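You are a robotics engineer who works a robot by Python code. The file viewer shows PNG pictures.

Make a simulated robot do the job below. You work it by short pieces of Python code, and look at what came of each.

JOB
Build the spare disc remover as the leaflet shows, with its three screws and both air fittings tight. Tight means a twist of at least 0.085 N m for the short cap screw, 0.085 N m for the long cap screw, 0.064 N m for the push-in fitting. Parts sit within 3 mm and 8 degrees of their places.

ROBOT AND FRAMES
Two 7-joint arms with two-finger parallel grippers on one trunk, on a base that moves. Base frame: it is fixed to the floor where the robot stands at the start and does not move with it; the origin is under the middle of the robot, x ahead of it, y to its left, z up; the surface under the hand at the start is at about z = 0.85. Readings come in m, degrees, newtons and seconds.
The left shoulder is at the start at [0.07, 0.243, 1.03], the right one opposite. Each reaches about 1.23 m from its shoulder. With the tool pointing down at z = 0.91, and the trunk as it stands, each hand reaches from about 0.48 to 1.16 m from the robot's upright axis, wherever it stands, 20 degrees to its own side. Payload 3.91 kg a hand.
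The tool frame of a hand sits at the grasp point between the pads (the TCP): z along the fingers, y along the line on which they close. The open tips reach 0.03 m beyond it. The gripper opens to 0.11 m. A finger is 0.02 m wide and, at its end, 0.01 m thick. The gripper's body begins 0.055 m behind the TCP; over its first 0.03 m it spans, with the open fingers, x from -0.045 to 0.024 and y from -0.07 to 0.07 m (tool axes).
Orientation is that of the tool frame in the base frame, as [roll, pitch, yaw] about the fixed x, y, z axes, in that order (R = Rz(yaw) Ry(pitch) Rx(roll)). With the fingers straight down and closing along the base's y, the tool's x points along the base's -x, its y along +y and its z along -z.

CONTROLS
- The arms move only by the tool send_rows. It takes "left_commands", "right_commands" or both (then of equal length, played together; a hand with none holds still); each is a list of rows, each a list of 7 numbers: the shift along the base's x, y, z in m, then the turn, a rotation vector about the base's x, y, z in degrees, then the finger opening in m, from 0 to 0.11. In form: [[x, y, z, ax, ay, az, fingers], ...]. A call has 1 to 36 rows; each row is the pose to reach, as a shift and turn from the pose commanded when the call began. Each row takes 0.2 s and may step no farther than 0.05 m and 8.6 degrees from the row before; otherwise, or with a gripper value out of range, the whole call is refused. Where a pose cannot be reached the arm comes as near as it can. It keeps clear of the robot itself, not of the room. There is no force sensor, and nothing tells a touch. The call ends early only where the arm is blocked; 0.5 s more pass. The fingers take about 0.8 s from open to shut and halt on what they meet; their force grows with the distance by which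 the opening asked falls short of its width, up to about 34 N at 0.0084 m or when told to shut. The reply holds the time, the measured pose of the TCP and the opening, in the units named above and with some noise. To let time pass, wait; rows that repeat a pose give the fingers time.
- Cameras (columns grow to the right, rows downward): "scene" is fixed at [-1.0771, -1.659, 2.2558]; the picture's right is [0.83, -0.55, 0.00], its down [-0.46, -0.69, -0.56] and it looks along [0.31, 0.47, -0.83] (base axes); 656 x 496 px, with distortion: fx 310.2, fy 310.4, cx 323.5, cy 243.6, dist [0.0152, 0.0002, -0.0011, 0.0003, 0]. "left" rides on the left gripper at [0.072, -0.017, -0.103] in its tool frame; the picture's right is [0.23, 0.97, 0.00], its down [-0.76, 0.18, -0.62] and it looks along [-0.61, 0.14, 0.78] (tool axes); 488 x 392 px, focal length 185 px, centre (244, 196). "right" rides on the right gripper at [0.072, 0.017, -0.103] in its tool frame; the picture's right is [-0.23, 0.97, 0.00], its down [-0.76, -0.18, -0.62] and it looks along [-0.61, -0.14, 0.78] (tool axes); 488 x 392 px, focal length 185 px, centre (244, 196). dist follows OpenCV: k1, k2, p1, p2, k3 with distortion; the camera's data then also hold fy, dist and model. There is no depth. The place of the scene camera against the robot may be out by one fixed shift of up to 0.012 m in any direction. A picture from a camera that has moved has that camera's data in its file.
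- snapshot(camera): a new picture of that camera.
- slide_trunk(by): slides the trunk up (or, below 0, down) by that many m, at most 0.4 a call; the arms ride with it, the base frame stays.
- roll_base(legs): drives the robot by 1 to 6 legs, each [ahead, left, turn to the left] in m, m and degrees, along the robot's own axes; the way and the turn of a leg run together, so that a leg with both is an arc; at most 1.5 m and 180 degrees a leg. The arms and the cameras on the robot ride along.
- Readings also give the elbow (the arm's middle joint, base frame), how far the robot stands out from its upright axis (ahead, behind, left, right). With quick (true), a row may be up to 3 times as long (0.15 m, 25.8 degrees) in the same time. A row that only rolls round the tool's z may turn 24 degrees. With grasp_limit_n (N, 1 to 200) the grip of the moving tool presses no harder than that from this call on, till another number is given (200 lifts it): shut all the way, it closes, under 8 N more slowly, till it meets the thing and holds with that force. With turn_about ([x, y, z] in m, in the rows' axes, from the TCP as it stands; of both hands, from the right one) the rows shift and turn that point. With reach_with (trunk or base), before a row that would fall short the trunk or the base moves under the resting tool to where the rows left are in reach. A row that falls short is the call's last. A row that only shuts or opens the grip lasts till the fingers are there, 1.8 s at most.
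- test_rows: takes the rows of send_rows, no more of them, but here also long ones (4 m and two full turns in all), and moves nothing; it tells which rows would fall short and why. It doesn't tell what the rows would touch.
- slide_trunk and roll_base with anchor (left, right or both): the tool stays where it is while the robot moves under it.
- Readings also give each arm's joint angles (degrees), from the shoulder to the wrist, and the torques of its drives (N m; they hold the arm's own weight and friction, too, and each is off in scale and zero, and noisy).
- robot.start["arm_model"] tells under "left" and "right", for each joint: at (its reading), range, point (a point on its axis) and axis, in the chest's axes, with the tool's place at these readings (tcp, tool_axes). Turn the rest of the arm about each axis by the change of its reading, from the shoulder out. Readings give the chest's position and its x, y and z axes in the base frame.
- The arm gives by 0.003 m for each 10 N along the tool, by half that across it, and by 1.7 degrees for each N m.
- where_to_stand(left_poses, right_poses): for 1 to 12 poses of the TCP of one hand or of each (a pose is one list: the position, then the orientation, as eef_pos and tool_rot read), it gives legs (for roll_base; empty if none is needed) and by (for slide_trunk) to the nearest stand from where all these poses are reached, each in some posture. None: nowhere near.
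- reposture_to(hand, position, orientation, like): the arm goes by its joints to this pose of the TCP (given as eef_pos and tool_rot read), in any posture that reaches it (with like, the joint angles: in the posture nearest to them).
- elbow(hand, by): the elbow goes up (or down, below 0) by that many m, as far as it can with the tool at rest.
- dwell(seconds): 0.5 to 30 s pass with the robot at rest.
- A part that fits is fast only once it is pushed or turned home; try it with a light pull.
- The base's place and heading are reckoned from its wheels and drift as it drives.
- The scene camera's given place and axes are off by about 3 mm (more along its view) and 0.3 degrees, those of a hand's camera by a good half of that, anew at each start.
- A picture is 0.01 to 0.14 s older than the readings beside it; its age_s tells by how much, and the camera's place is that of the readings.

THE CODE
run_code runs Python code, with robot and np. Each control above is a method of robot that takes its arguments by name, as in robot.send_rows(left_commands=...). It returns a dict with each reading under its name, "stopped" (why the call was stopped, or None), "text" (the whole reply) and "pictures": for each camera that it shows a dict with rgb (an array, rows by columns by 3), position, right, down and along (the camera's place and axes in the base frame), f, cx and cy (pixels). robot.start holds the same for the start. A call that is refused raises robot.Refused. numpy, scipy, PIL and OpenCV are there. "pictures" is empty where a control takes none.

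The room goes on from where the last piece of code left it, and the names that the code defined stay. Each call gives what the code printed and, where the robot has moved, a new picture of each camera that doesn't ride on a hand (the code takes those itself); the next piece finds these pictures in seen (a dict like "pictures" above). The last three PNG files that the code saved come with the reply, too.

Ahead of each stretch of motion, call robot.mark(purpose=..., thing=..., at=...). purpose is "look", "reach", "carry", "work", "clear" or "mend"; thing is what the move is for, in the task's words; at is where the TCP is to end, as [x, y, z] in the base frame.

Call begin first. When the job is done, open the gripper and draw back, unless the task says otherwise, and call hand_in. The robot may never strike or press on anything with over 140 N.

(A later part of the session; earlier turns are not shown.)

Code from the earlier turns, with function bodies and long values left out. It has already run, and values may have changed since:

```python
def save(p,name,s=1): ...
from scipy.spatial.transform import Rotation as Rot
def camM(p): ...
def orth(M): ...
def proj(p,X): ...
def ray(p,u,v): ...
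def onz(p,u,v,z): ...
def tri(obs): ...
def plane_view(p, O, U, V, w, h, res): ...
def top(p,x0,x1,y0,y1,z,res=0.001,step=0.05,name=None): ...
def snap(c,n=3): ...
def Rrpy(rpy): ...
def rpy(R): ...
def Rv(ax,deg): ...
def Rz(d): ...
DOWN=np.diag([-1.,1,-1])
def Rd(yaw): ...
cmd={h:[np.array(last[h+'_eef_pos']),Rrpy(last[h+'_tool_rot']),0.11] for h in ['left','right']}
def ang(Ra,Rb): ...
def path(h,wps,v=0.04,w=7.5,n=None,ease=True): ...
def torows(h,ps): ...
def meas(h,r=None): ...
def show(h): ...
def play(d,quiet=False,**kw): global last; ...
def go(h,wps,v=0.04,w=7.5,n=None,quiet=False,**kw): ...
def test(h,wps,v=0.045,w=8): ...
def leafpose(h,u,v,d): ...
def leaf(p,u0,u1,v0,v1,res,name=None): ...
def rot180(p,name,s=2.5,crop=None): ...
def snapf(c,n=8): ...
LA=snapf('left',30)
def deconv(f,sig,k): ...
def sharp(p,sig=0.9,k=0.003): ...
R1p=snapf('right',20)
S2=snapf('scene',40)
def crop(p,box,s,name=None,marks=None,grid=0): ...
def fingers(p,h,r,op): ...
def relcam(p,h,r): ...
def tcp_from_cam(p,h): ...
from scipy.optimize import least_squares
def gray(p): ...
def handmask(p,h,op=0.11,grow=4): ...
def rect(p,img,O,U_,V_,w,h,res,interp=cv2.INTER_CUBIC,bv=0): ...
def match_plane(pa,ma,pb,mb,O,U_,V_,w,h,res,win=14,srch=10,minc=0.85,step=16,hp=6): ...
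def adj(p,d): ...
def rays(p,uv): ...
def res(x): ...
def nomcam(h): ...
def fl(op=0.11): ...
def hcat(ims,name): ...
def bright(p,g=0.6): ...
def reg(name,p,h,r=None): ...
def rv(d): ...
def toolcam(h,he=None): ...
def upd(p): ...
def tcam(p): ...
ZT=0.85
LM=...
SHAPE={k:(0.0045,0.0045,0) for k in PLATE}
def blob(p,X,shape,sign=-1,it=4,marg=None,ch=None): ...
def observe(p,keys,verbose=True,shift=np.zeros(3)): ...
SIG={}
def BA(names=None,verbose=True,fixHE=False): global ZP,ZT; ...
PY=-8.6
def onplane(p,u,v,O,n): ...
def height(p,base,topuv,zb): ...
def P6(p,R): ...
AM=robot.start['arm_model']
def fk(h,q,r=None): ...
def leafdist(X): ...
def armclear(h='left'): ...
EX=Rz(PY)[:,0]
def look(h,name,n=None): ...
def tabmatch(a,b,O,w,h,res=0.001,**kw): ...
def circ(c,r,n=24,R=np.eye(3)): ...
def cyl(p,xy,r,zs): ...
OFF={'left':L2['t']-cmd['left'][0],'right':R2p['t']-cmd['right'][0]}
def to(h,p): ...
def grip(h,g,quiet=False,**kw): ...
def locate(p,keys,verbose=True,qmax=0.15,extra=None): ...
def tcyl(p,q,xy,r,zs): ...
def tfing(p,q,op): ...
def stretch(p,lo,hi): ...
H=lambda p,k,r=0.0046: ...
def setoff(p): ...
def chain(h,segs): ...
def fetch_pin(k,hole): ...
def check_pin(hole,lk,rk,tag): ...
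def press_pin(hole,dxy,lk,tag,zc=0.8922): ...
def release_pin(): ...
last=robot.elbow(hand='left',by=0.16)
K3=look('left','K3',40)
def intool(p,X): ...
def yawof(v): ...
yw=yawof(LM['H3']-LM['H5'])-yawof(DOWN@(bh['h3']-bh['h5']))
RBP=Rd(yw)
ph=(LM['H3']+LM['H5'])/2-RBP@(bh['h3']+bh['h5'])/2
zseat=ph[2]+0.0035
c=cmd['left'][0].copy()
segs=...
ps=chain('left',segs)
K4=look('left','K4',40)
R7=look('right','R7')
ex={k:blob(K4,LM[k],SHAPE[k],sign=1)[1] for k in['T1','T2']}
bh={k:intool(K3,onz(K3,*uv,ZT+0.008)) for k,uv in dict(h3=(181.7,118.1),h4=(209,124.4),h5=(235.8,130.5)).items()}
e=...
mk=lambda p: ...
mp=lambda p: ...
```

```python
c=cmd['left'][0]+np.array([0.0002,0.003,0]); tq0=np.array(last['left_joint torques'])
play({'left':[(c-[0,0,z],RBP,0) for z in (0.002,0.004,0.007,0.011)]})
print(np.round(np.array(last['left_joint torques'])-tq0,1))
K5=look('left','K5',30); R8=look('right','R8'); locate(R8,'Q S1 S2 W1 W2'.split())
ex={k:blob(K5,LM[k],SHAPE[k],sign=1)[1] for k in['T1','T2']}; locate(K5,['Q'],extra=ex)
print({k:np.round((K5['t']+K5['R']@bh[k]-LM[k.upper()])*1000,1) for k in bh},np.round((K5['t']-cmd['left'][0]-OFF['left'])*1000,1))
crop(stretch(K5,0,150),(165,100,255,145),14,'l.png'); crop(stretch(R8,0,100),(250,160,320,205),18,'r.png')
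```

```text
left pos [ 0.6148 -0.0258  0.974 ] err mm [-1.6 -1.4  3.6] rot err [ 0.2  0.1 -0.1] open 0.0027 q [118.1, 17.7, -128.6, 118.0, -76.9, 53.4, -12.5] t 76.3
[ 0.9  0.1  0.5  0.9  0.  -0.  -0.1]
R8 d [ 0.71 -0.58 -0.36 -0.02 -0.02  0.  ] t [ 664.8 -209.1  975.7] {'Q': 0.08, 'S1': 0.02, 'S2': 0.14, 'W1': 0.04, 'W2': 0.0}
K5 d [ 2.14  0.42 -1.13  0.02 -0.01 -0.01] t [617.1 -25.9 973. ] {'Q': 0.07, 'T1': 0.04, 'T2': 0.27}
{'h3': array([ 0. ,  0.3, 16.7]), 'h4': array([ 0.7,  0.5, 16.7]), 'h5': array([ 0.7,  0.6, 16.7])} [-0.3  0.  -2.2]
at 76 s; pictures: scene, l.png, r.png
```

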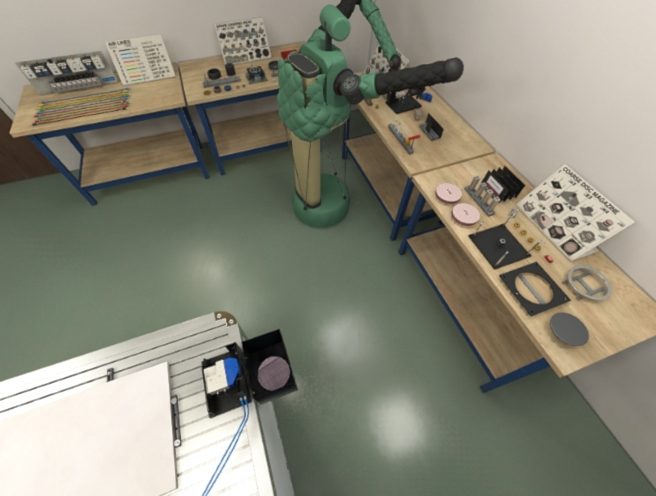

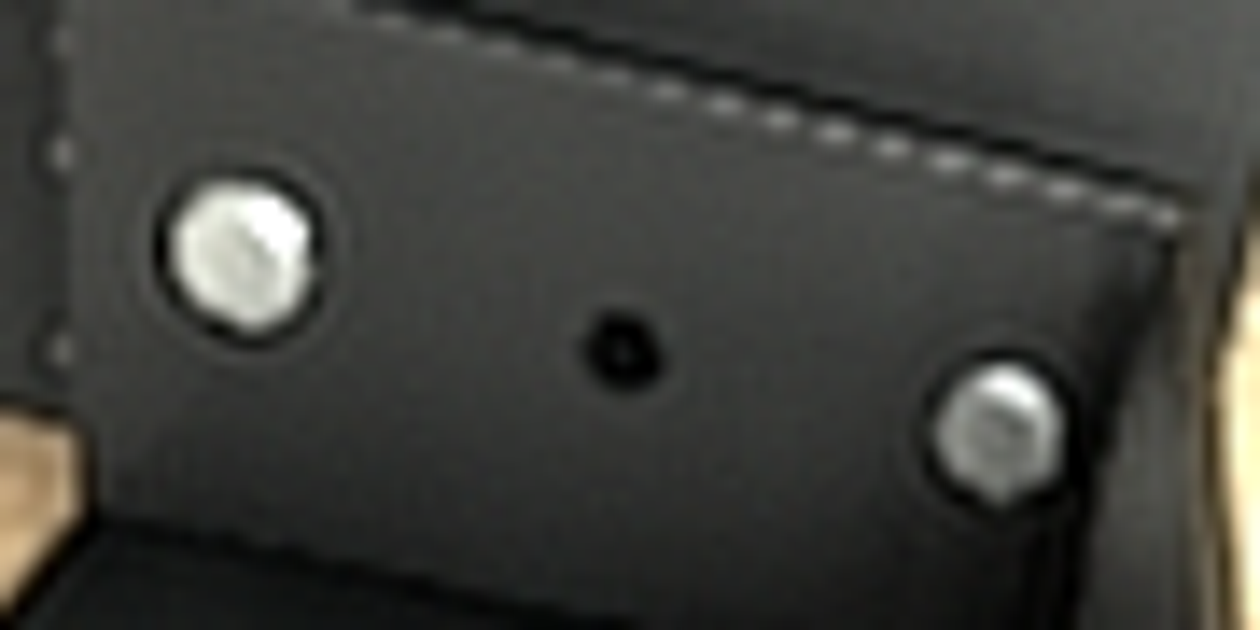

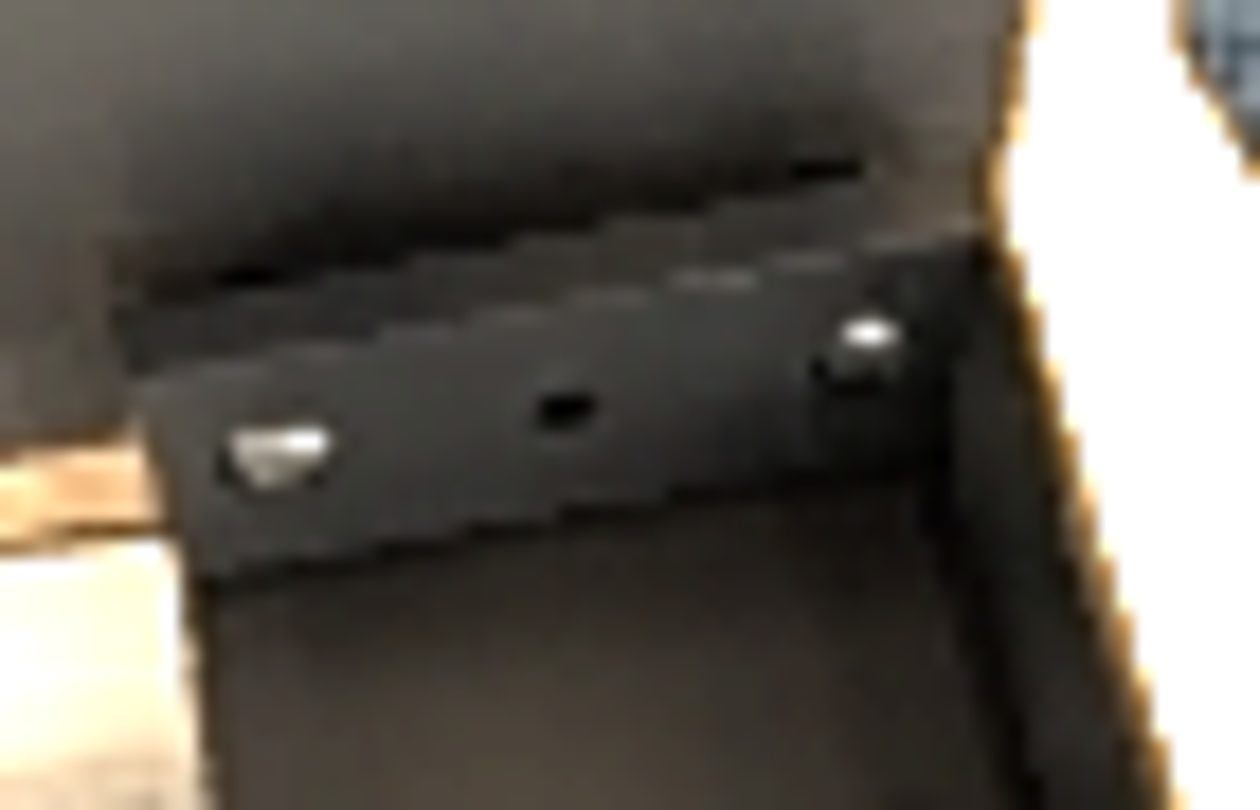

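```python
setoff(K5); c=cmd['left'][0].copy()
robot.mark(purpose='work',thing='bracket',at=[0.617,-0.026,0.964])
play({'left':[(c-[0,0,z],RBP,0) for z in (0.005,0.010,0.0135)]})
print(np.round(np.array(last['left_joint torques'])-tq0,1))
K6=look('left','K6',30); R9=look('right','R9'); locate(R9,'Q S1 S2 W1 W2'.split())
ex={k:blob(K6,LM[k],SHAPE[k],sign=1)[1] for k in['T1','T2']}; locate(K6,['Q'],extra=ex)
print({k:np.round((K6['t']+K6['R']@bh[k]-LM[k.upper()])*1000,1) for k in bh},np.round((K6['t']-cmd['left'][0]-OFF['left'])*1000,1))
crop(stretch(K6,0,150),(165,100,255,145),14,'l.png'); crop(stretch(R9,0,100),(250,160,320,205),18,'r.png')
```

```text
left pos [ 0.6154 -0.0253  0.963 ] err mm [-1.  -0.9  6.1] rot err [-0.  -0.2 -0.2] open 0.0027 q [117.2, 17.6, -129.1, 117.9, -78.2, 52.5, -12.0] t 77.2
[-4.9 -0.6 -3.   2.2 -0.   1.  -0. ]
R9 d [ 0.86 -0.62 -0.45 -0.02 -0.02  0.03] t [ 664.5 -209.2  975.8] {'Q': 0.11, 'S1': 0.02, 'S2': 0.04, 'W1': 0.01, 'W2': 0.1}
K6 d [ 1.24 -0.45 -0.48 -0.01 -0.01  0.01] t [616.5 -25.3 962.5] {'Q': 0.05, 'T1': 0.28, 'T2': 0.4}
{'h3': array([-0.2,  0.3,  6.5]), 'h4': array([0.5, 0.5, 6.4]), 'h5': array([0.5, 0.7, 6.3])} [-0.5  0.6  3. ]
at 77 s; pictures: scene, l.png, r.png
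```

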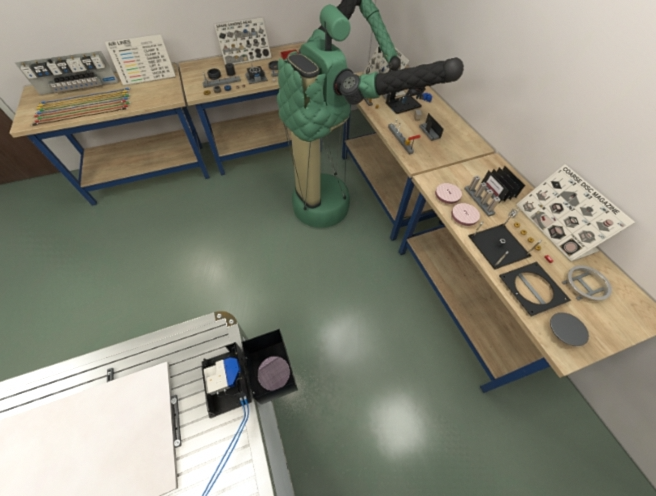

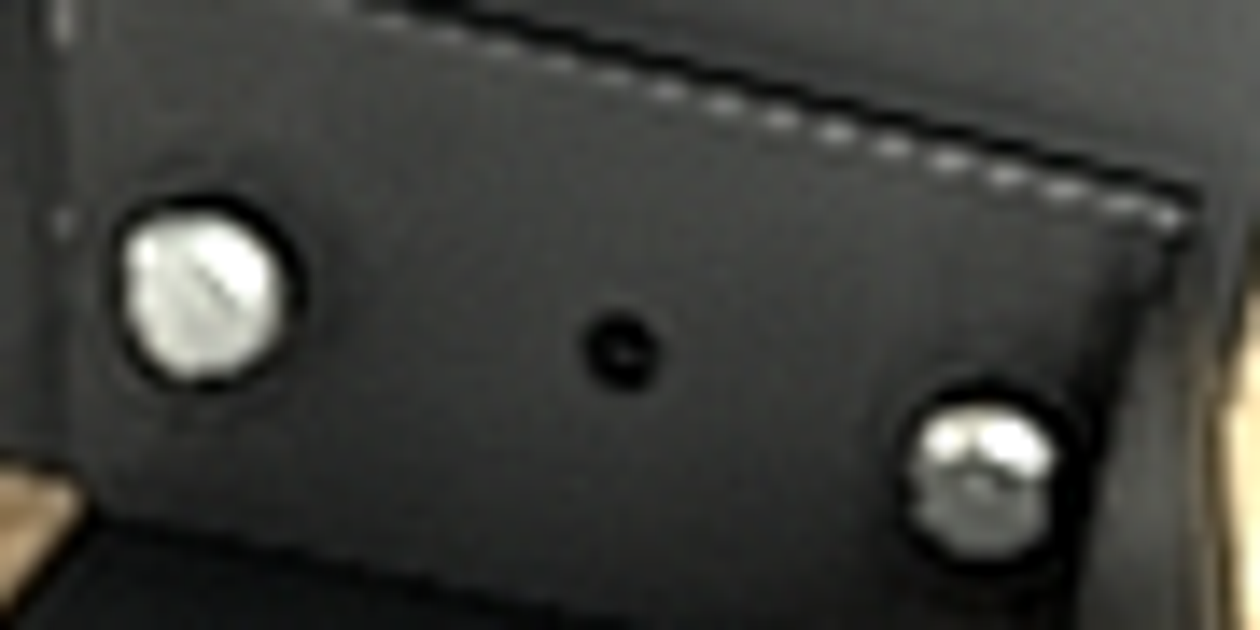

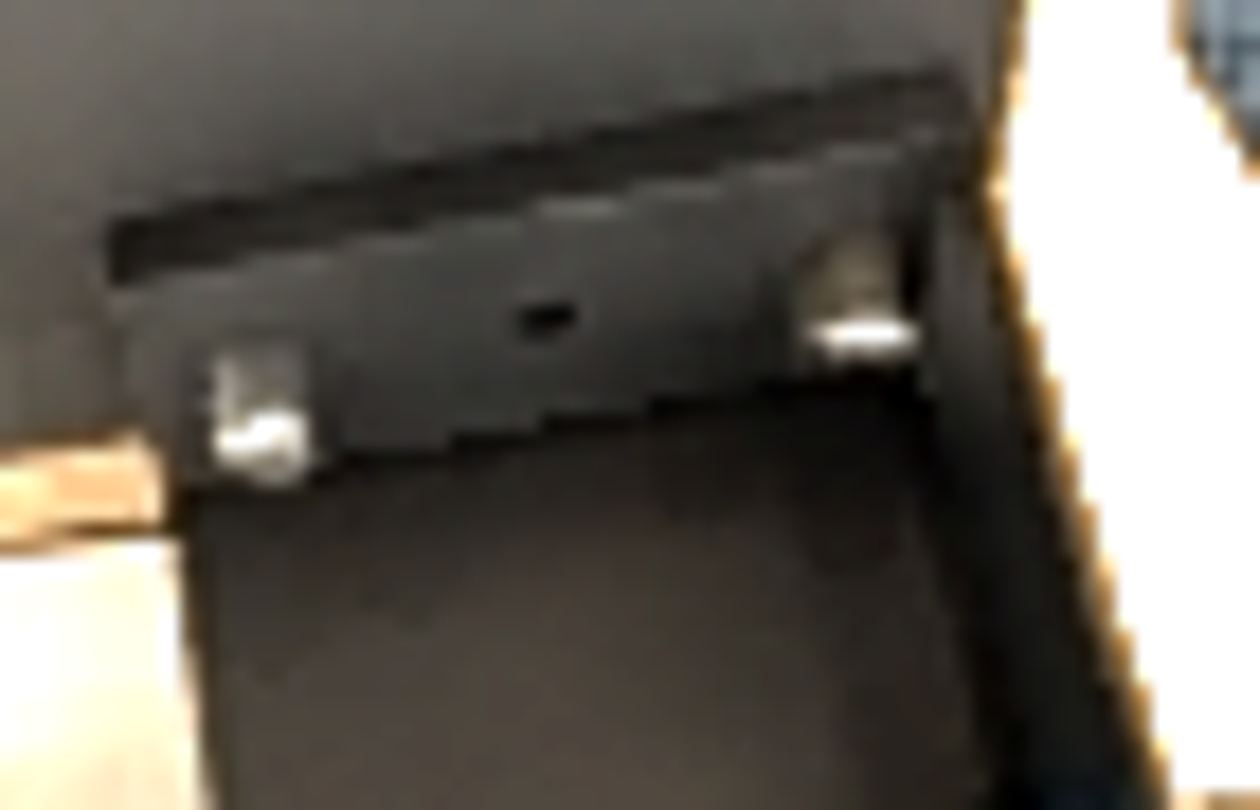

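```python
crop(R1p,(0,55,205,105),7,'r.png',None,10)
for nm,uv in dict(short=(177.5,80.5),l1=(120,87),l2=(79,86.5)).items(): print(nm,onz(R1p,*uv,0.865))
print(height(R1p,(147,79.5),(120,87),0.860),height(R1p,(113,78.5),(79,86.5),0.860))
Q=sharp(S2,0.6,0.003); Q['position']=S2['position']
crop(Q,(385,112,430,158),24,'s.png',[proj(S2,[0.439,-0.284,0.86]),proj(S2,[0.5018,0.0502,0.914]),proj(S2,LM['W1']),proj(S2,LM['S2'])],5)
rot180(sharp(LA,0.9,0.002),'b.png',14,(120,78,202,160))
```

```text
short [ 0.43891034 -0.2867005   0.865     ]
l1 [ 0.42687941 -0.37553882  0.865     ]
l2 [ 0.41217409 -0.43578301  0.865     ]
(array([ 0.42748472, -0.33259825,  0.86      ]), array([ 0.42657561, -0.33260468,  0.93631692])) (array([ 0.41471287, -0.38178047,  0.86      ]), array([ 0.41500897, -0.38179602,  0.93340225]))
at 77 s; pictures: r.png, s.png, b.png
```

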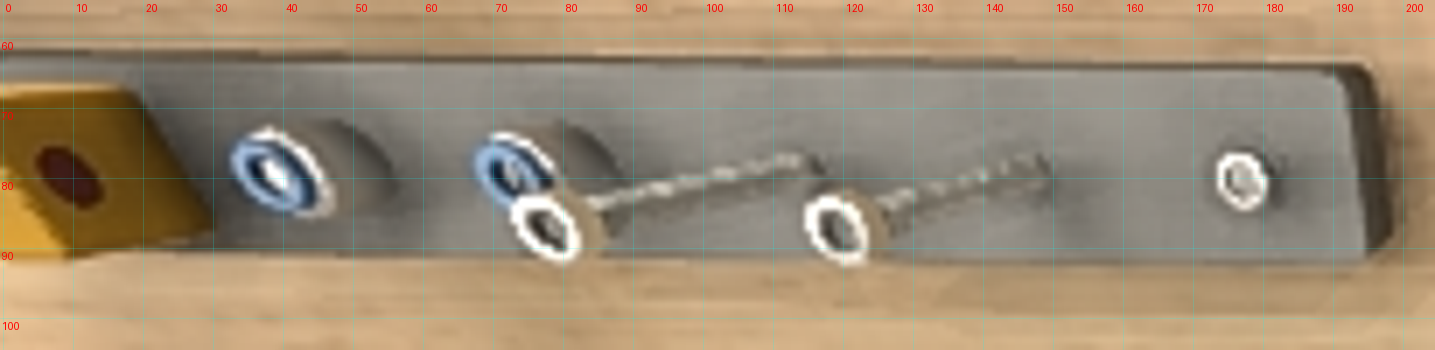

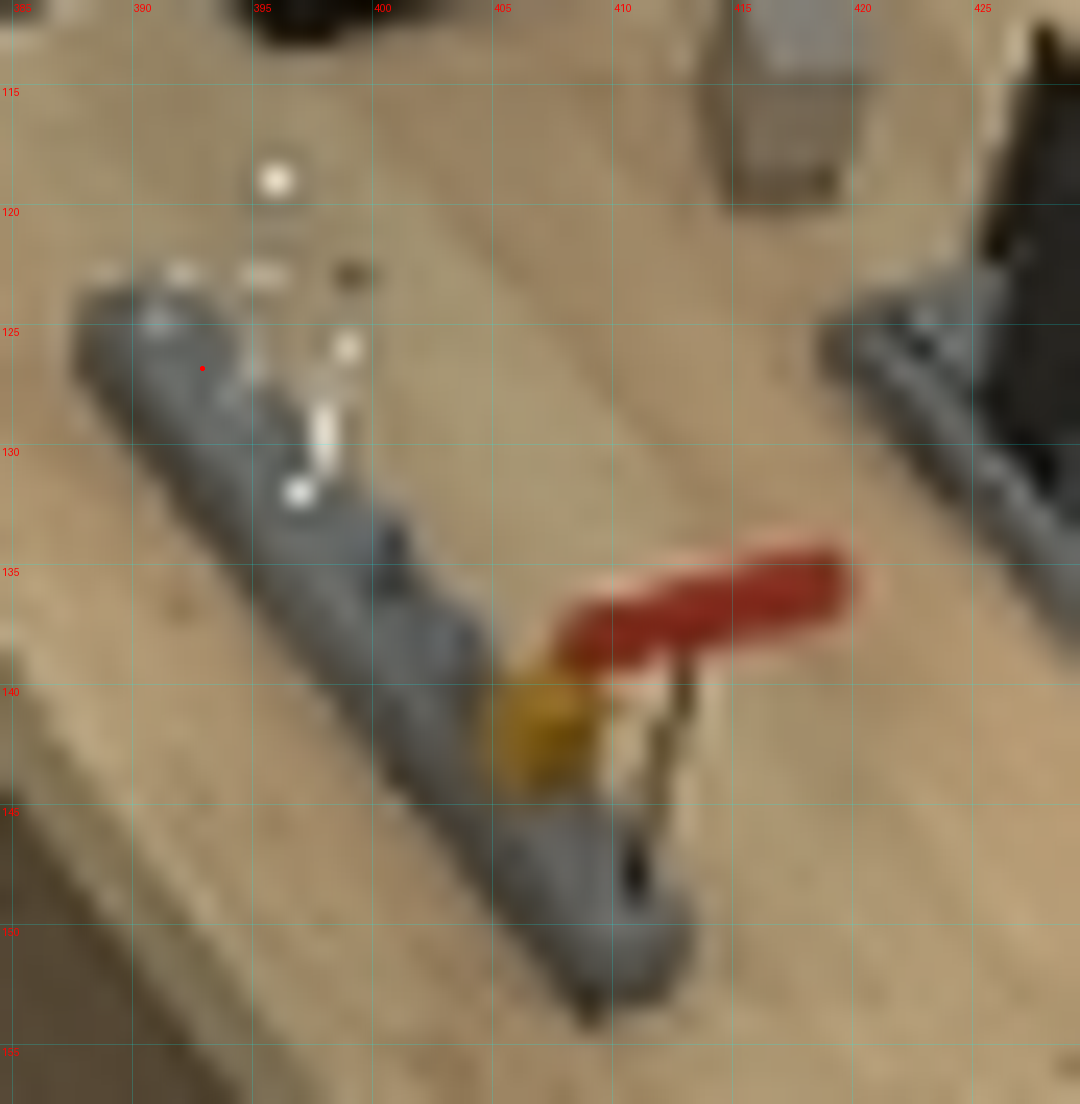

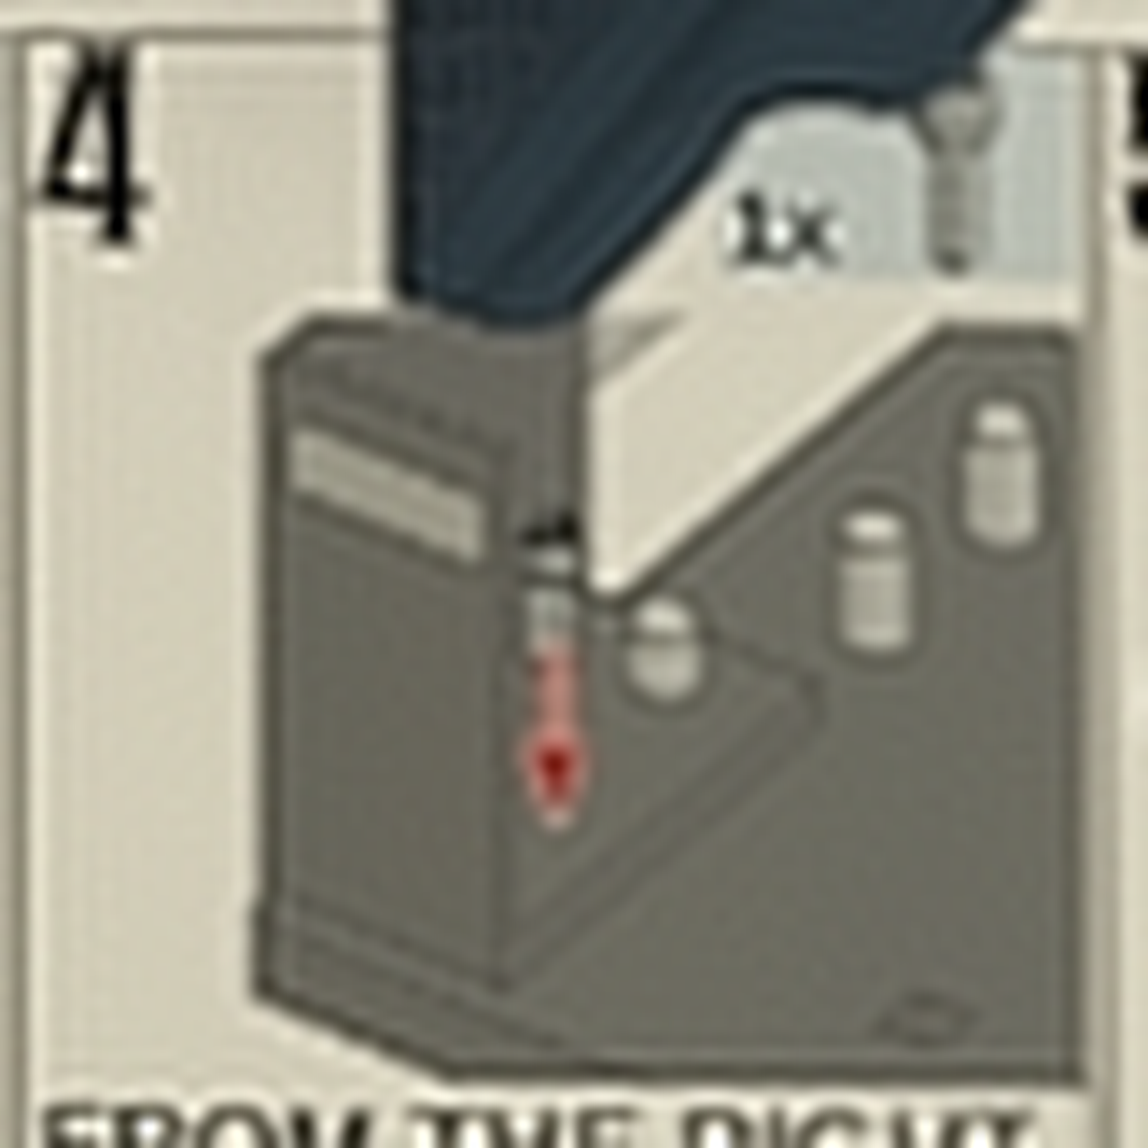

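```python
c=cmd['left'][0]+[0,0,0.003]
robot.mark(purpose='clear',thing='bracket',at=[0.53,0.13,0.99])
play({'left':[(c,RBP,0),(c,RBP,0.016)]},quiet=True)
go('left',[(c+[0,0,0.035],),(c+[-0.03,0.03,0.05],Rd(65),0.03),([0.53,0.13,0.99],Rd(-8.6),0.05)],v=0.035,w=8.3)
R10=look('right','R10',30); locate(R10,'Q S1 S2 W1 W2'.split())
robot.mark(purpose='reach',thing='short cap screw',at=[0.439,-0.2835,0.90])
last=robot.slide_trunk(by=0.18,anchor='both'); show('left'); show('right'); print(last['stopped'],last['left_elbow'],last['right_elbow'])
RS=Rd(90+PY)
test('right',[([0.60,-0.23,1.0],Rv(EX,12)@RS,0.07),([0.46,-0.275,0.97],RS,0.03),([0.439,-0.2835,0.90],RS,0.02)])
crop(bright(R10),(190,140,330,230),10,'r.png',None,10)
```

```text
left pos [0.5303 0.13   0.9945] err mm [0.3 0.  4.5] rot err [ 0.2 -0.2  0.1] open 0.0495 q [118.1, 40.6, -127.5, 135.4, -88.1, 62.7, -101.1] t 81.5
R10 d [ 0.68 -0.71 -0.26 -0.03 -0.02  0.01] t [ 665.  -208.7  975.8] {'Q': 0.05, 'S1': 0.02, 'S2': 0.04, 'W1': 0.03, 'W2': 0.02}
left pos [0.531  0.1311 0.9936] err mm [1.  1.1 3.6] rot err [-0.  -0.1 -0. ] open 0.0495 q [104.2, 36.1, -134.1, 130.4, -106.1, 55.7, -93.5] t 84.5
right pos [ 0.6649 -0.2076  0.9765] err mm [-0.4  0.5  1.5] rot err [ 0.   0.1 -0.1] open 0.11 q [-65.0, 143.4, 25.2, 115.2, 114.0, -14.6, -36.7] t 84.5
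None [0.5166, 0.5411, 1.4785] [0.4852, -0.5539, 1.5496]
right hand would fall short: row 7, 8 (row 7: joint 1, 2 at its end (1 is at the shoulder); short by 0.004 m and 0.0 degrees; another posture of the arm reaches the last pose; with reach_with the robot looks for a place from which the rows are in reach)
at 84 s; pictures: scene, r.png
```

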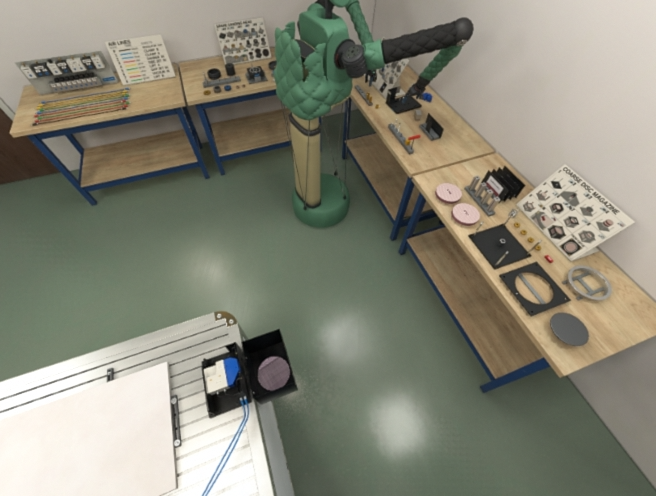

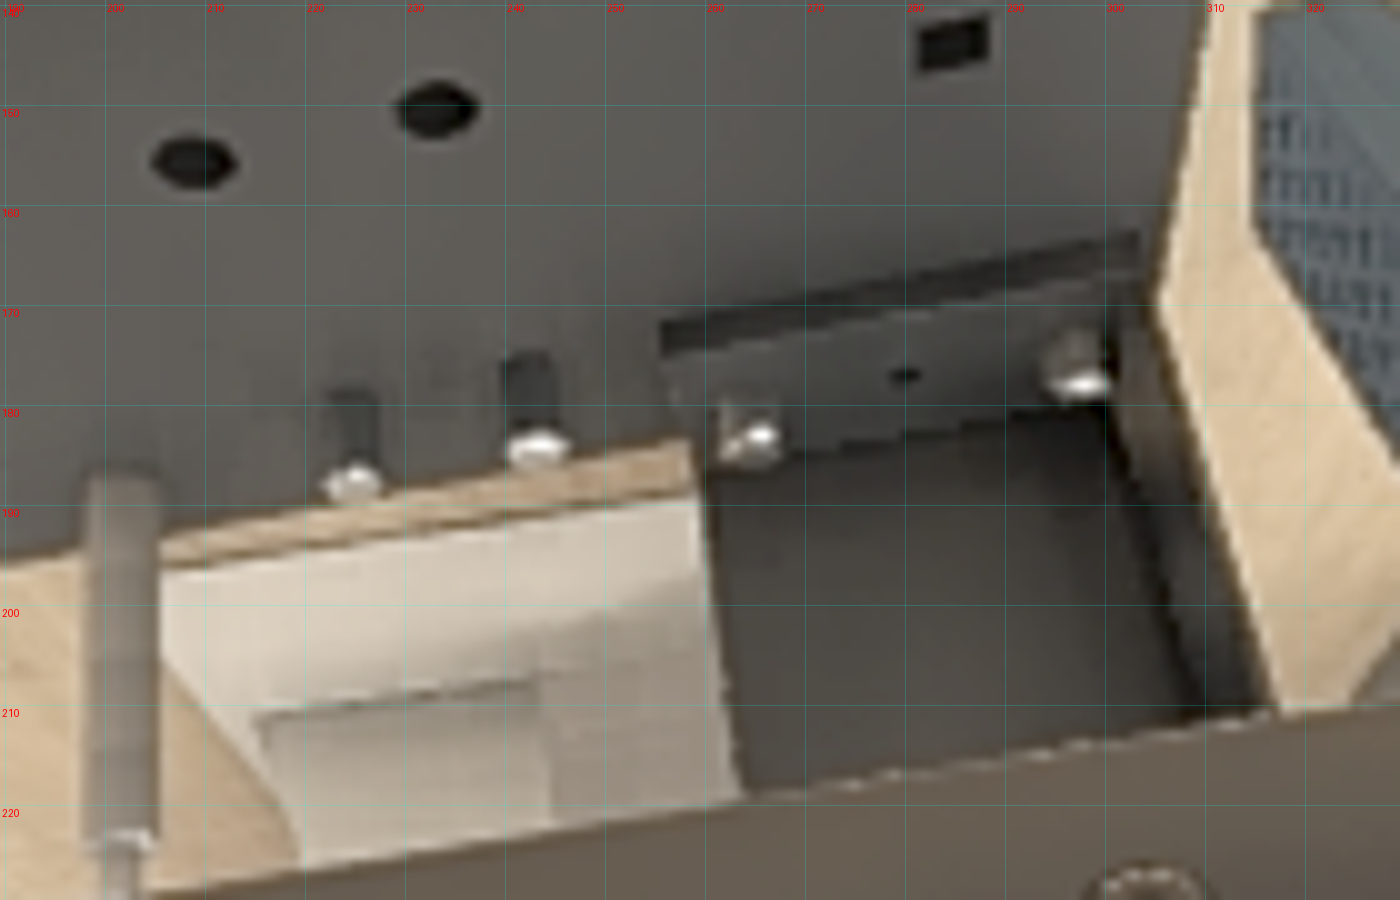

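```python
def ik(h,p,R,q0,ez=None,r=None):
    def f(q):
        pts,Rt=fk(h,q,r); e=np.r_[(pts[7]-p)*1000,np.degrees(Rot.from_matrix(Rt@R.T).as_rotvec())*5]
        return np.r_[e,(q-q0)*0.01] if ez is None else np.r_[e,(pts[3][2]-ez)*300,(q-q0)*0.001]
    s=least_squares(f,np.array(q0,float)); return s.x,np.linalg.norm(s.fun[:6]),fk(h,s.x,r)[0][3]
def margin(h,q): 
    rg=np.array(AM[h]['range']); return np.round(np.min(np.minimum(q-rg[:,0],rg[:,1]-q)[:6]),0)
T=dict(now=(cmd['right'][0],cmd['right'][1]),short=([0.439,-0.2835,0.90],RS),long=([0.415,-0.38,1.0],RS),key=([0.366,-0.578,0.97],RS),H4=([0.653,-0.035,0.91],RS),H4k=([0.653,-0.035,1.0],RS),S1k=([0.737,-0.13,1.08],RS),jaw=([0.93,-0.14,0.9],RS))
qa=np.array(last['right_joint angles'])
for nm,(p,R) in T.items():
    for ez in [1.55,1.45,1.35,1.25]:
        q,e,el=ik('right',np.array(p),R,qa,ez); print(nm,ez,np.round(q),margin('right',q),round(e,1),np.round(el,2))
```

```text
now 1.55 [-65. 145.  24. 114. 121. -14. -43.] 1.0 0.0 [ 0.5  -0.54  1.55]
now 1.45 [-77. 131.  44. 114.  97. -30. -28.] -11.0 0.0 [ 0.45 -0.63  1.45]
now 1.35 [-95. 124.  68. 114.  88. -44. -27.] -29.0 0.0 [ 0.4  -0.67  1.35]
now 1.25 [-118.  122.   96.  114.   81.  -57.  -29.] -52.0 0.0 [ 0.36 -0.68  1.25]
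short 1.55 [-68. 157.   6. 134.  34. -27.  49.] -10.0 0.0 [ 0.55 -0.45  1.55]
short 1.45 [-76. 132.  26. 134.  52. -47.  14.] -10.0 0.0 [ 0.44 -0.63  1.45]
short 1.35 [-94. 118.  49. 134.  54. -61.   1.] -28.0 0.0 [ 0.35 -0.7   1.35]
short 1.25 [-126.  113.   86.  134.   53.  -74.   -9.] -60.0 0.0 [ 0.27 -0.73  1.25]
long 1.55 [-48. 120.   5. 141.  63. -46.  -5.] 3.0 0.0 [ 0.3  -0.71  1.55]
long 1.45 [-56. 105.  19. 141.  65. -60. -14.] 3.0 0.0 [ 0.22 -0.76  1.45]
long 1.35 [-119.   96.   88.  141.   64.  -73.  -21.] -53.0 0.0 [ 0.15 -0.77  1.35]
long 1.25 [-184.  104.  159.  141.   61.  -85.  -27.] -118.0 0.0 [ 0.1  -0.76  1.25]
key 1.55 [ -3. 110. -46. 131.  71. -40. -40.] 13.0 0.0 [ 0.11 -0.76  1.55]
key 1.45 [-130.   77.   91.  131.   70.  -56.  -48.] -64.0 0.0 [ 0.01 -0.78  1.45]
key 1.35 [  99.  108. -129.  131.   67.  -69.  -53.] 13.0 0.0 [-0.06 -0.76  1.35]
key 1.25 [ 122.  117. -143.  131.   64.  -82.  -59.] 4.0 0.0 [-0.1  -0.73  1.25]
H4 1.55 [-70. 178.  25. 107. 102. -25.   2.] -31.0 0.0 [ 0.59 -0.25  1.55]
H4 1.45 [-81. 161.  44. 107.  86. -46.   5.] -15.0 0.0 [ 0.59 -0.39  1.45]
H4 1.35 [-93. 153.  60. 107.  77. -61.   2.] -27.0 0.0 [ 0.57 -0.46  1.35]
H4 1.25 [-107.  148.   77.  107.   70.  -74.   -2.] -41.0 0.0 [ 0.53 -0.5   1.25]
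H4k 1.55 [-70. 163.  40. 112.  96. -43.   2.] -16.0 0.0 [ 0.58 -0.37  1.55]
H4k 1.45 [-81. 153.  56. 112.  86. -59.   2.] -15.0 0.0 [ 0.57 -0.45  1.45]
H4k 1.35 [-94. 148.  72. 112.  79. -72.   0.] -28.0 0.0 [ 0.55 -0.5   1.35]
H4k 1.25 [-108.  146.   88.  112.   72.  -84.   -3.] -42.0 0.0 [ 0.52 -0.51  1.25]
S1k 1.55 [-68. 150.  47. 106. 102. -55. -16.] -3.0 0.0 [ 0.53 -0.49  1.55]
S1k 1.45 [-81. 142.  64. 106.  92. -69. -15.] -15.0 0.0 [ 0.52 -0.54  1.45]
S1k 1.35 [-95. 139.  83. 106.  83. -81. -15.] -29.0 0.0 [ 0.5  -0.57  1.35]
S1k 1.25 [-110.  140.  103.  106.   75.  -93.  -17.] -44.0 0.0 [ 0.49 -0.56  1.25]
jaw 1.55 [-77. 186.   2.  68. 180. -35. -75.] -39.0 7.8 [ 0.61 -0.18  1.48]
jaw 1.45 [-80. 174.  22.  66. 144. -41. -54.] -27.0 0.0 [ 0.61 -0.28  1.45]
jaw 1.35 [-93. 160.  56.  66. 103. -58. -39.] -27.0 0.0 [ 0.59 -0.4   1.35]
jaw 1.25 [-106.  155.   83.   66.   82.  -72.  -38.] -40.0 0.0 [ 0.56 -0.44  1.25]
at 84 s; pictures: none, as the robot has not moved
```

```python
def flip(q): q=np.array(q,float); q[0]+=180;q[1]=180-q[1];q[2]-=180; return q
def sweep(qa,qb):
    P_=np.array([fk('right',qa+(qb-qa)*s)[0][[3,5,7]] for s in np.linspace(0,1,21)])
    print('  tcp range',np.round(P_[:,2].min(0),2),np.round(P_[:,2].max(0),2),'elbow',np.round(P_[:,0].min(0),2),np.round(P_[:,0].max(0),2))
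for pa,eza,pb,ezb in [([0.56,-0.30,1.10],1.56,[0.44,-0.36,1.08],1.36),([0.50,-0.42,1.10],1.54,[0.44,-0.40,1.08],1.36),([0.45,-0.50,1.10],1.50,[0.44,-0.40,1.08],1.36),([0.45,-0.50,1.10],1.50,[0.45,-0.48,1.08],1.36)]:
    q1_,e1,_=ik('right',np.array(pa),RS,qa,eza); q2_,e2,_=ik('right',np.array(pb),RS,[80,70,-120,135,60,-65,0],ezb)
    print(pa,np.round(q1_),round(e1,1),pb,np.round(q2_),round(e2,1)); sweep(q1_,q2_)
for nm,(p,R) in T.items():
    for ez in [1.4,1.3]:
        q,e,el=ik('right',np.array(p),R,[90,50,-125,125,60,-60,0],ez); print(nm,ez,np.round(q),margin('right',q),round(e,1),np.round(el,2))
```

```text
[0.56, -0.3, 1.1] [-54. 125.  33. 131.  88. -57. -15.] 0.0 [0.44, -0.36, 1.08] [ 70.  83. -88. 143.  74. -81. -20.] 0.0
  tcp range [ 0.43 -0.5   1.08] [ 0.56 -0.3   1.14] elbow [ 0.08 -0.78  1.36] [ 0.36 -0.67  1.59]
[0.5, -0.42, 1.1] [-33. 111.  10. 134.  86. -60. -28.] 0.0 [0.44, -0.4, 1.08] [ 34.  87. -52. 141.  74. -81. -27.] 0.0
  tcp range [ 0.44 -0.46  1.08] [ 0.5 -0.4  1.1] elbow [ 0.1  -0.78  1.36] [ 0.21 -0.74  1.54]
[0.45, -0.5, 1.1] [ 11. 103. -33. 135.  84. -66. -40.] 0.0 [0.44, -0.4, 1.08] [ 34.  87. -52. 141.  74. -81. -27.] 0.0
  tcp range [ 0.44 -0.5   1.08] [ 0.45 -0.4   1.1 ] elbow [ 0.08 -0.78  1.36] [ 0.13 -0.77  1.5 ]
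[0.45, -0.5, 1.1] [ 11. 103. -33. 135.  84. -66. -40.] 0.0 [0.45, -0.48, 1.08] [ 116.   96. -132.  136.   77.  -81.  -40.] 0.0
  tcp range [ 0.43 -0.52  1.08] [ 0.45 -0.48  1.1 ] elbow [ 0.03 -0.78  1.36] [ 0.09 -0.77  1.5 ]
now 1.4 [  94.   53. -125.  114.   92.  -37.  -27.] 22.0 0.0 [ 0.42 -0.65  1.4 ]
now 1.3 [ 74.  58. -98. 114.  85. -51. -28.] 30.0 0.0 [ 0.38 -0.68  1.3 ]
short 1.4 [  96.   56. -144.  134.   54.  -54.    7.] 3.0 0.0 [ 0.4  -0.67  1.4 ]
short 1.3 [  72.   66. -114.  134.   54.  -68.   -4.] 10.0 0.0 [ 0.31 -0.72  1.3 ]
long 1.4 [ 108.   81. -142.  141.   64.  -67.  -18.] 3.0 0.0 [ 0.18 -0.77  1.4 ]
long 1.3 [ 12.  82. -40. 141.  63. -79. -24.] 3.0 0.0 [ 0.12 -0.77  1.3 ]
key 1.4 [  79.  104. -113.  131.   69.  -63.  -51.] 13.0 0.0 [-0.03 -0.77  1.4 ]
key 1.3 [ 113.  112. -138.  131.   66.  -75.  -56.] 9.0 0.0 [-0.08 -0.75  1.3 ]
H4 1.4 [  93.   24. -128.  107.   81.  -54.    4.] 19.0 0.0 [ 0.58 -0.43  1.4 ]
H4 1.3 [  80.   30. -111.  107.   73.  -68.    0.] 36.0 0.0 [ 0.55 -0.48  1.3 ]
H4k 1.4 [  93.   30. -116.  112.   83.  -66.    1.] 31.0 0.0 [ 0.56 -0.48  1.4 ]
H4k 1.3 [  79.   34. -100.  112.   75.  -78.   -1.] 32.0 0.0 [ 0.54 -0.51  1.3 ]
S1k 1.4 [  92.   40. -106.  106.   87.  -75.  -15.] 38.0 0.0 [ 0.51 -0.56  1.4 ]
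S1k 1.3 [ 77.  41. -87. 106.  79. -87. -16.] 28.0 0.0 [ 0.5  -0.57  1.3 ]
jaw 1.4 [  94.   15. -139.   66.  118.  -50.  -43.] 8.0 0.0 [ 0.6  -0.36  1.4 ]
jaw 1.3 [  81.   24. -110.   66.   92.  -65.  -38.] 37.0 0.0 [ 0.58 -0.42  1.3 ]
at 84 s; pictures: none, as the robot has not moved
```

```python
go('right',[([0.62,-0.24,1.04],Rv(EX,14)@RS),([0.52,-0.38,1.11],RS)],v=0.045)
qa=np.array(last['right_joint angles']); pb=np.array([0.43,-0.48,1.10])
qb,e,el=ik('right',pb,RS,[85,97,-105,136,77,-81,-40]); print(np.round(qb),e,el); sweep(qa,qb)
```

```text
right pos [ 0.5174 -0.3769  1.1125] err mm [-2.6  3.1  2.5] rot err [0.1 0.2 0. ] open 0.11 q [-34.1, 128.6, 7.3, 135.3, 92.0, -45.4, -22.3] t 87.2
[  87.   97. -103.  138.   79.  -79.  -39.] 5.3972194581592745e-05 [ 0.04333161 -0.78211129  1.38905318]
  tcp range [ 0.4  -0.56  1.1 ] [ 0.51 -0.37  1.17] elbow [-0.01 -0.78  1.39] [ 0.29 -0.66  1.67]
at 87 s; pictures: scene
```

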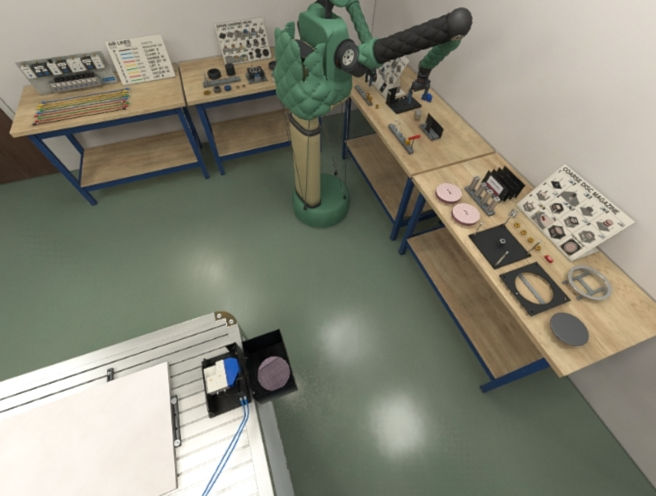

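```python
R11=look('right','R11',12)
last=robot.reposture_to(hand='right',position=[float(x) for x in pb],orientation=[float(x) for x in rpy(RS)],like=[float(x) for x in qb])
cmd['right']=[pb.copy(),RS.copy(),0.11]; show('right'); print(last['stopped'],last['right_elbow']); show('left')
R12=look('right','R12',20)
rot180(R12,'r.png',3,(0,0,488,240)); rot180(R11,'a.png',3,(0,0,488,240))
```

```text
right pos [ 0.4296 -0.4802  1.0994] err mm [-0.4 -0.2 -0.6] rot err [ 0.3 -0.1  0.2] open 0.11 q [73.6, 97.5, -88.3, 139.4, 80.0, -78.6, -38.6] t 96.0
None [0.0345, -0.7841, 1.3967]
left pos [0.5296 0.1306 0.9936] err mm [-0.4  0.6  3.6] rot err [-0.  -0.1 -0. ] open 0.0495 q [104.8, 36.4, -134.0, 130.3, -105.0, 55.7, -94.5] t 96.0
at 96 s; pictures: scene, r.png, a.png
```

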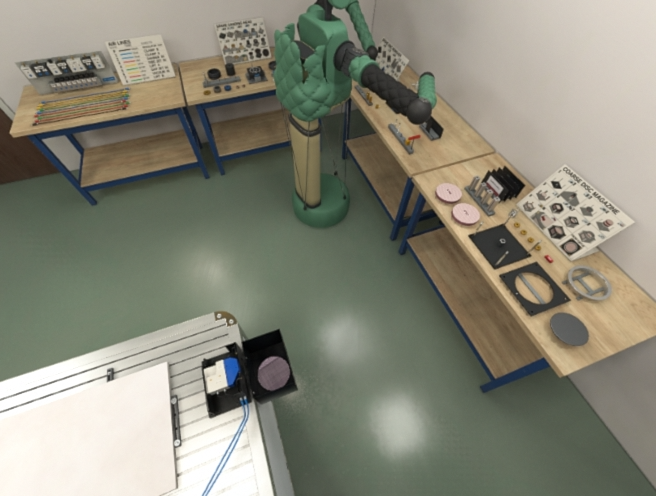

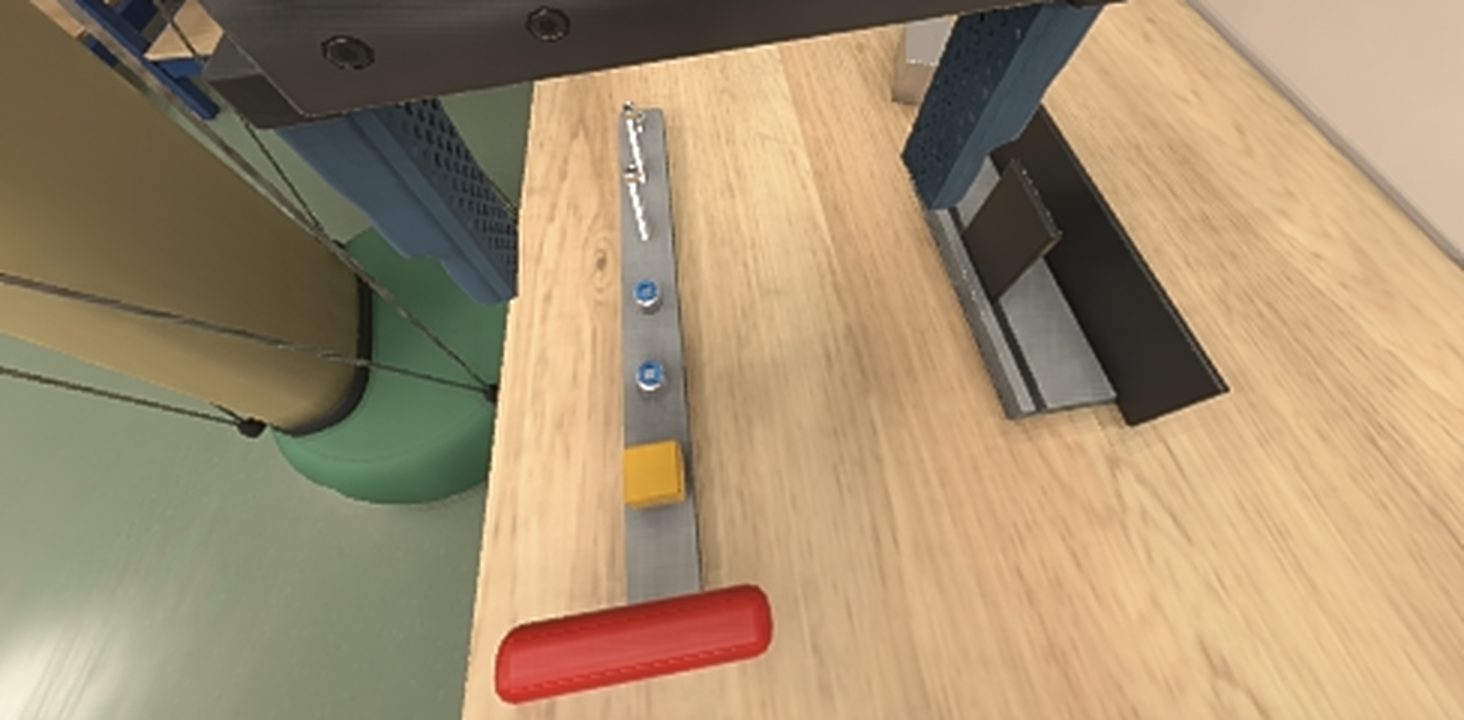

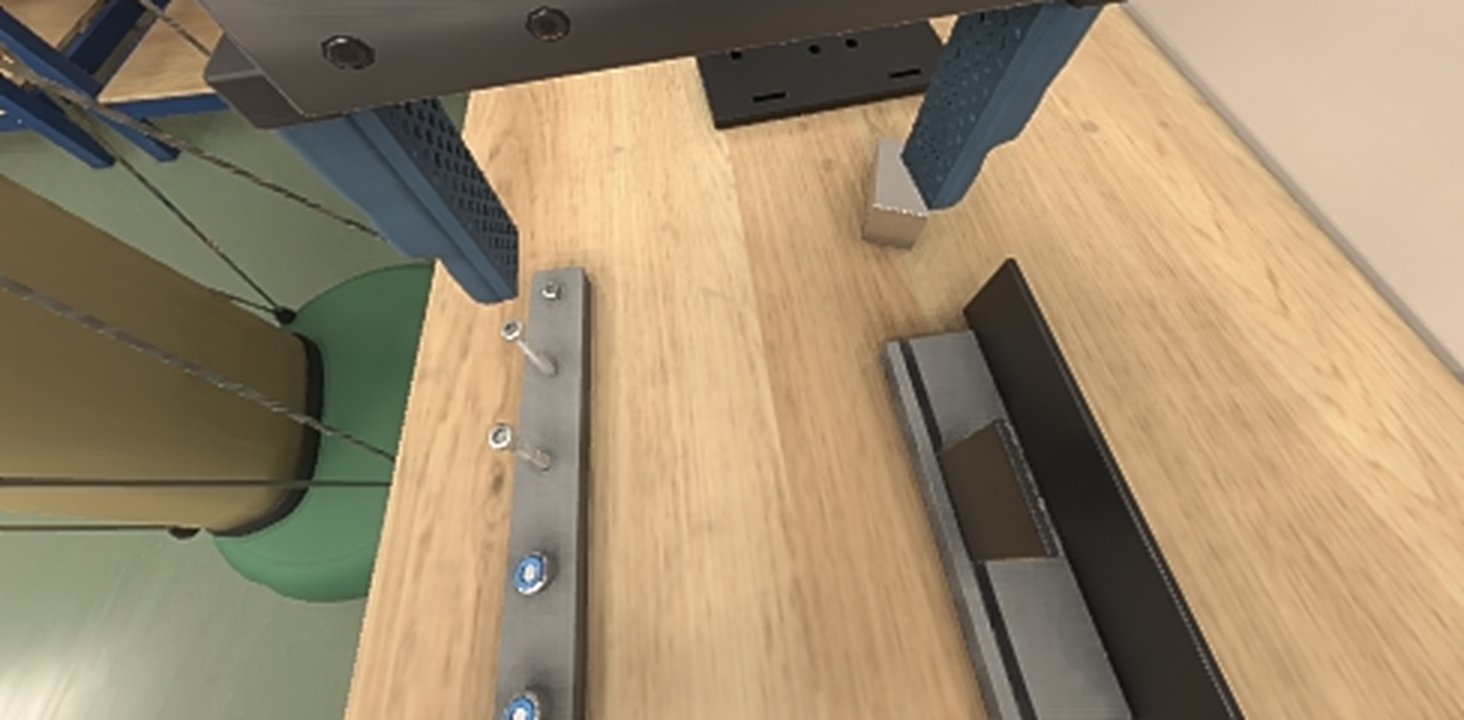

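```python
locate(R11,'Q S1 S2 W1 W2'.split(),qmax=0.3)
hcat([crop(R11,(280,80,335,155),12,None,None,5),crop(R11,(285,0,330,70),12,None,None,5)],'a.png')
hcat([crop(R12,(255,130,295,215),12,None,None,5),crop(R12,(250,60,290,140),12,None,None,5)],'r.png')
crop(R12,(220,0,330,55),12,'b.png',None,5)
```

```text
R11 d [ 0.75  0.26 -0.11  0.03  0.01 -0.02] t [ 518.8 -377.3 1112. ] {'Q': 0.14, 'S1': 0.03, 'S2': 0.05, 'W1': 0.19, 'W2': 0.28}
at 96 s; pictures: a.png, r.png, b.png
```

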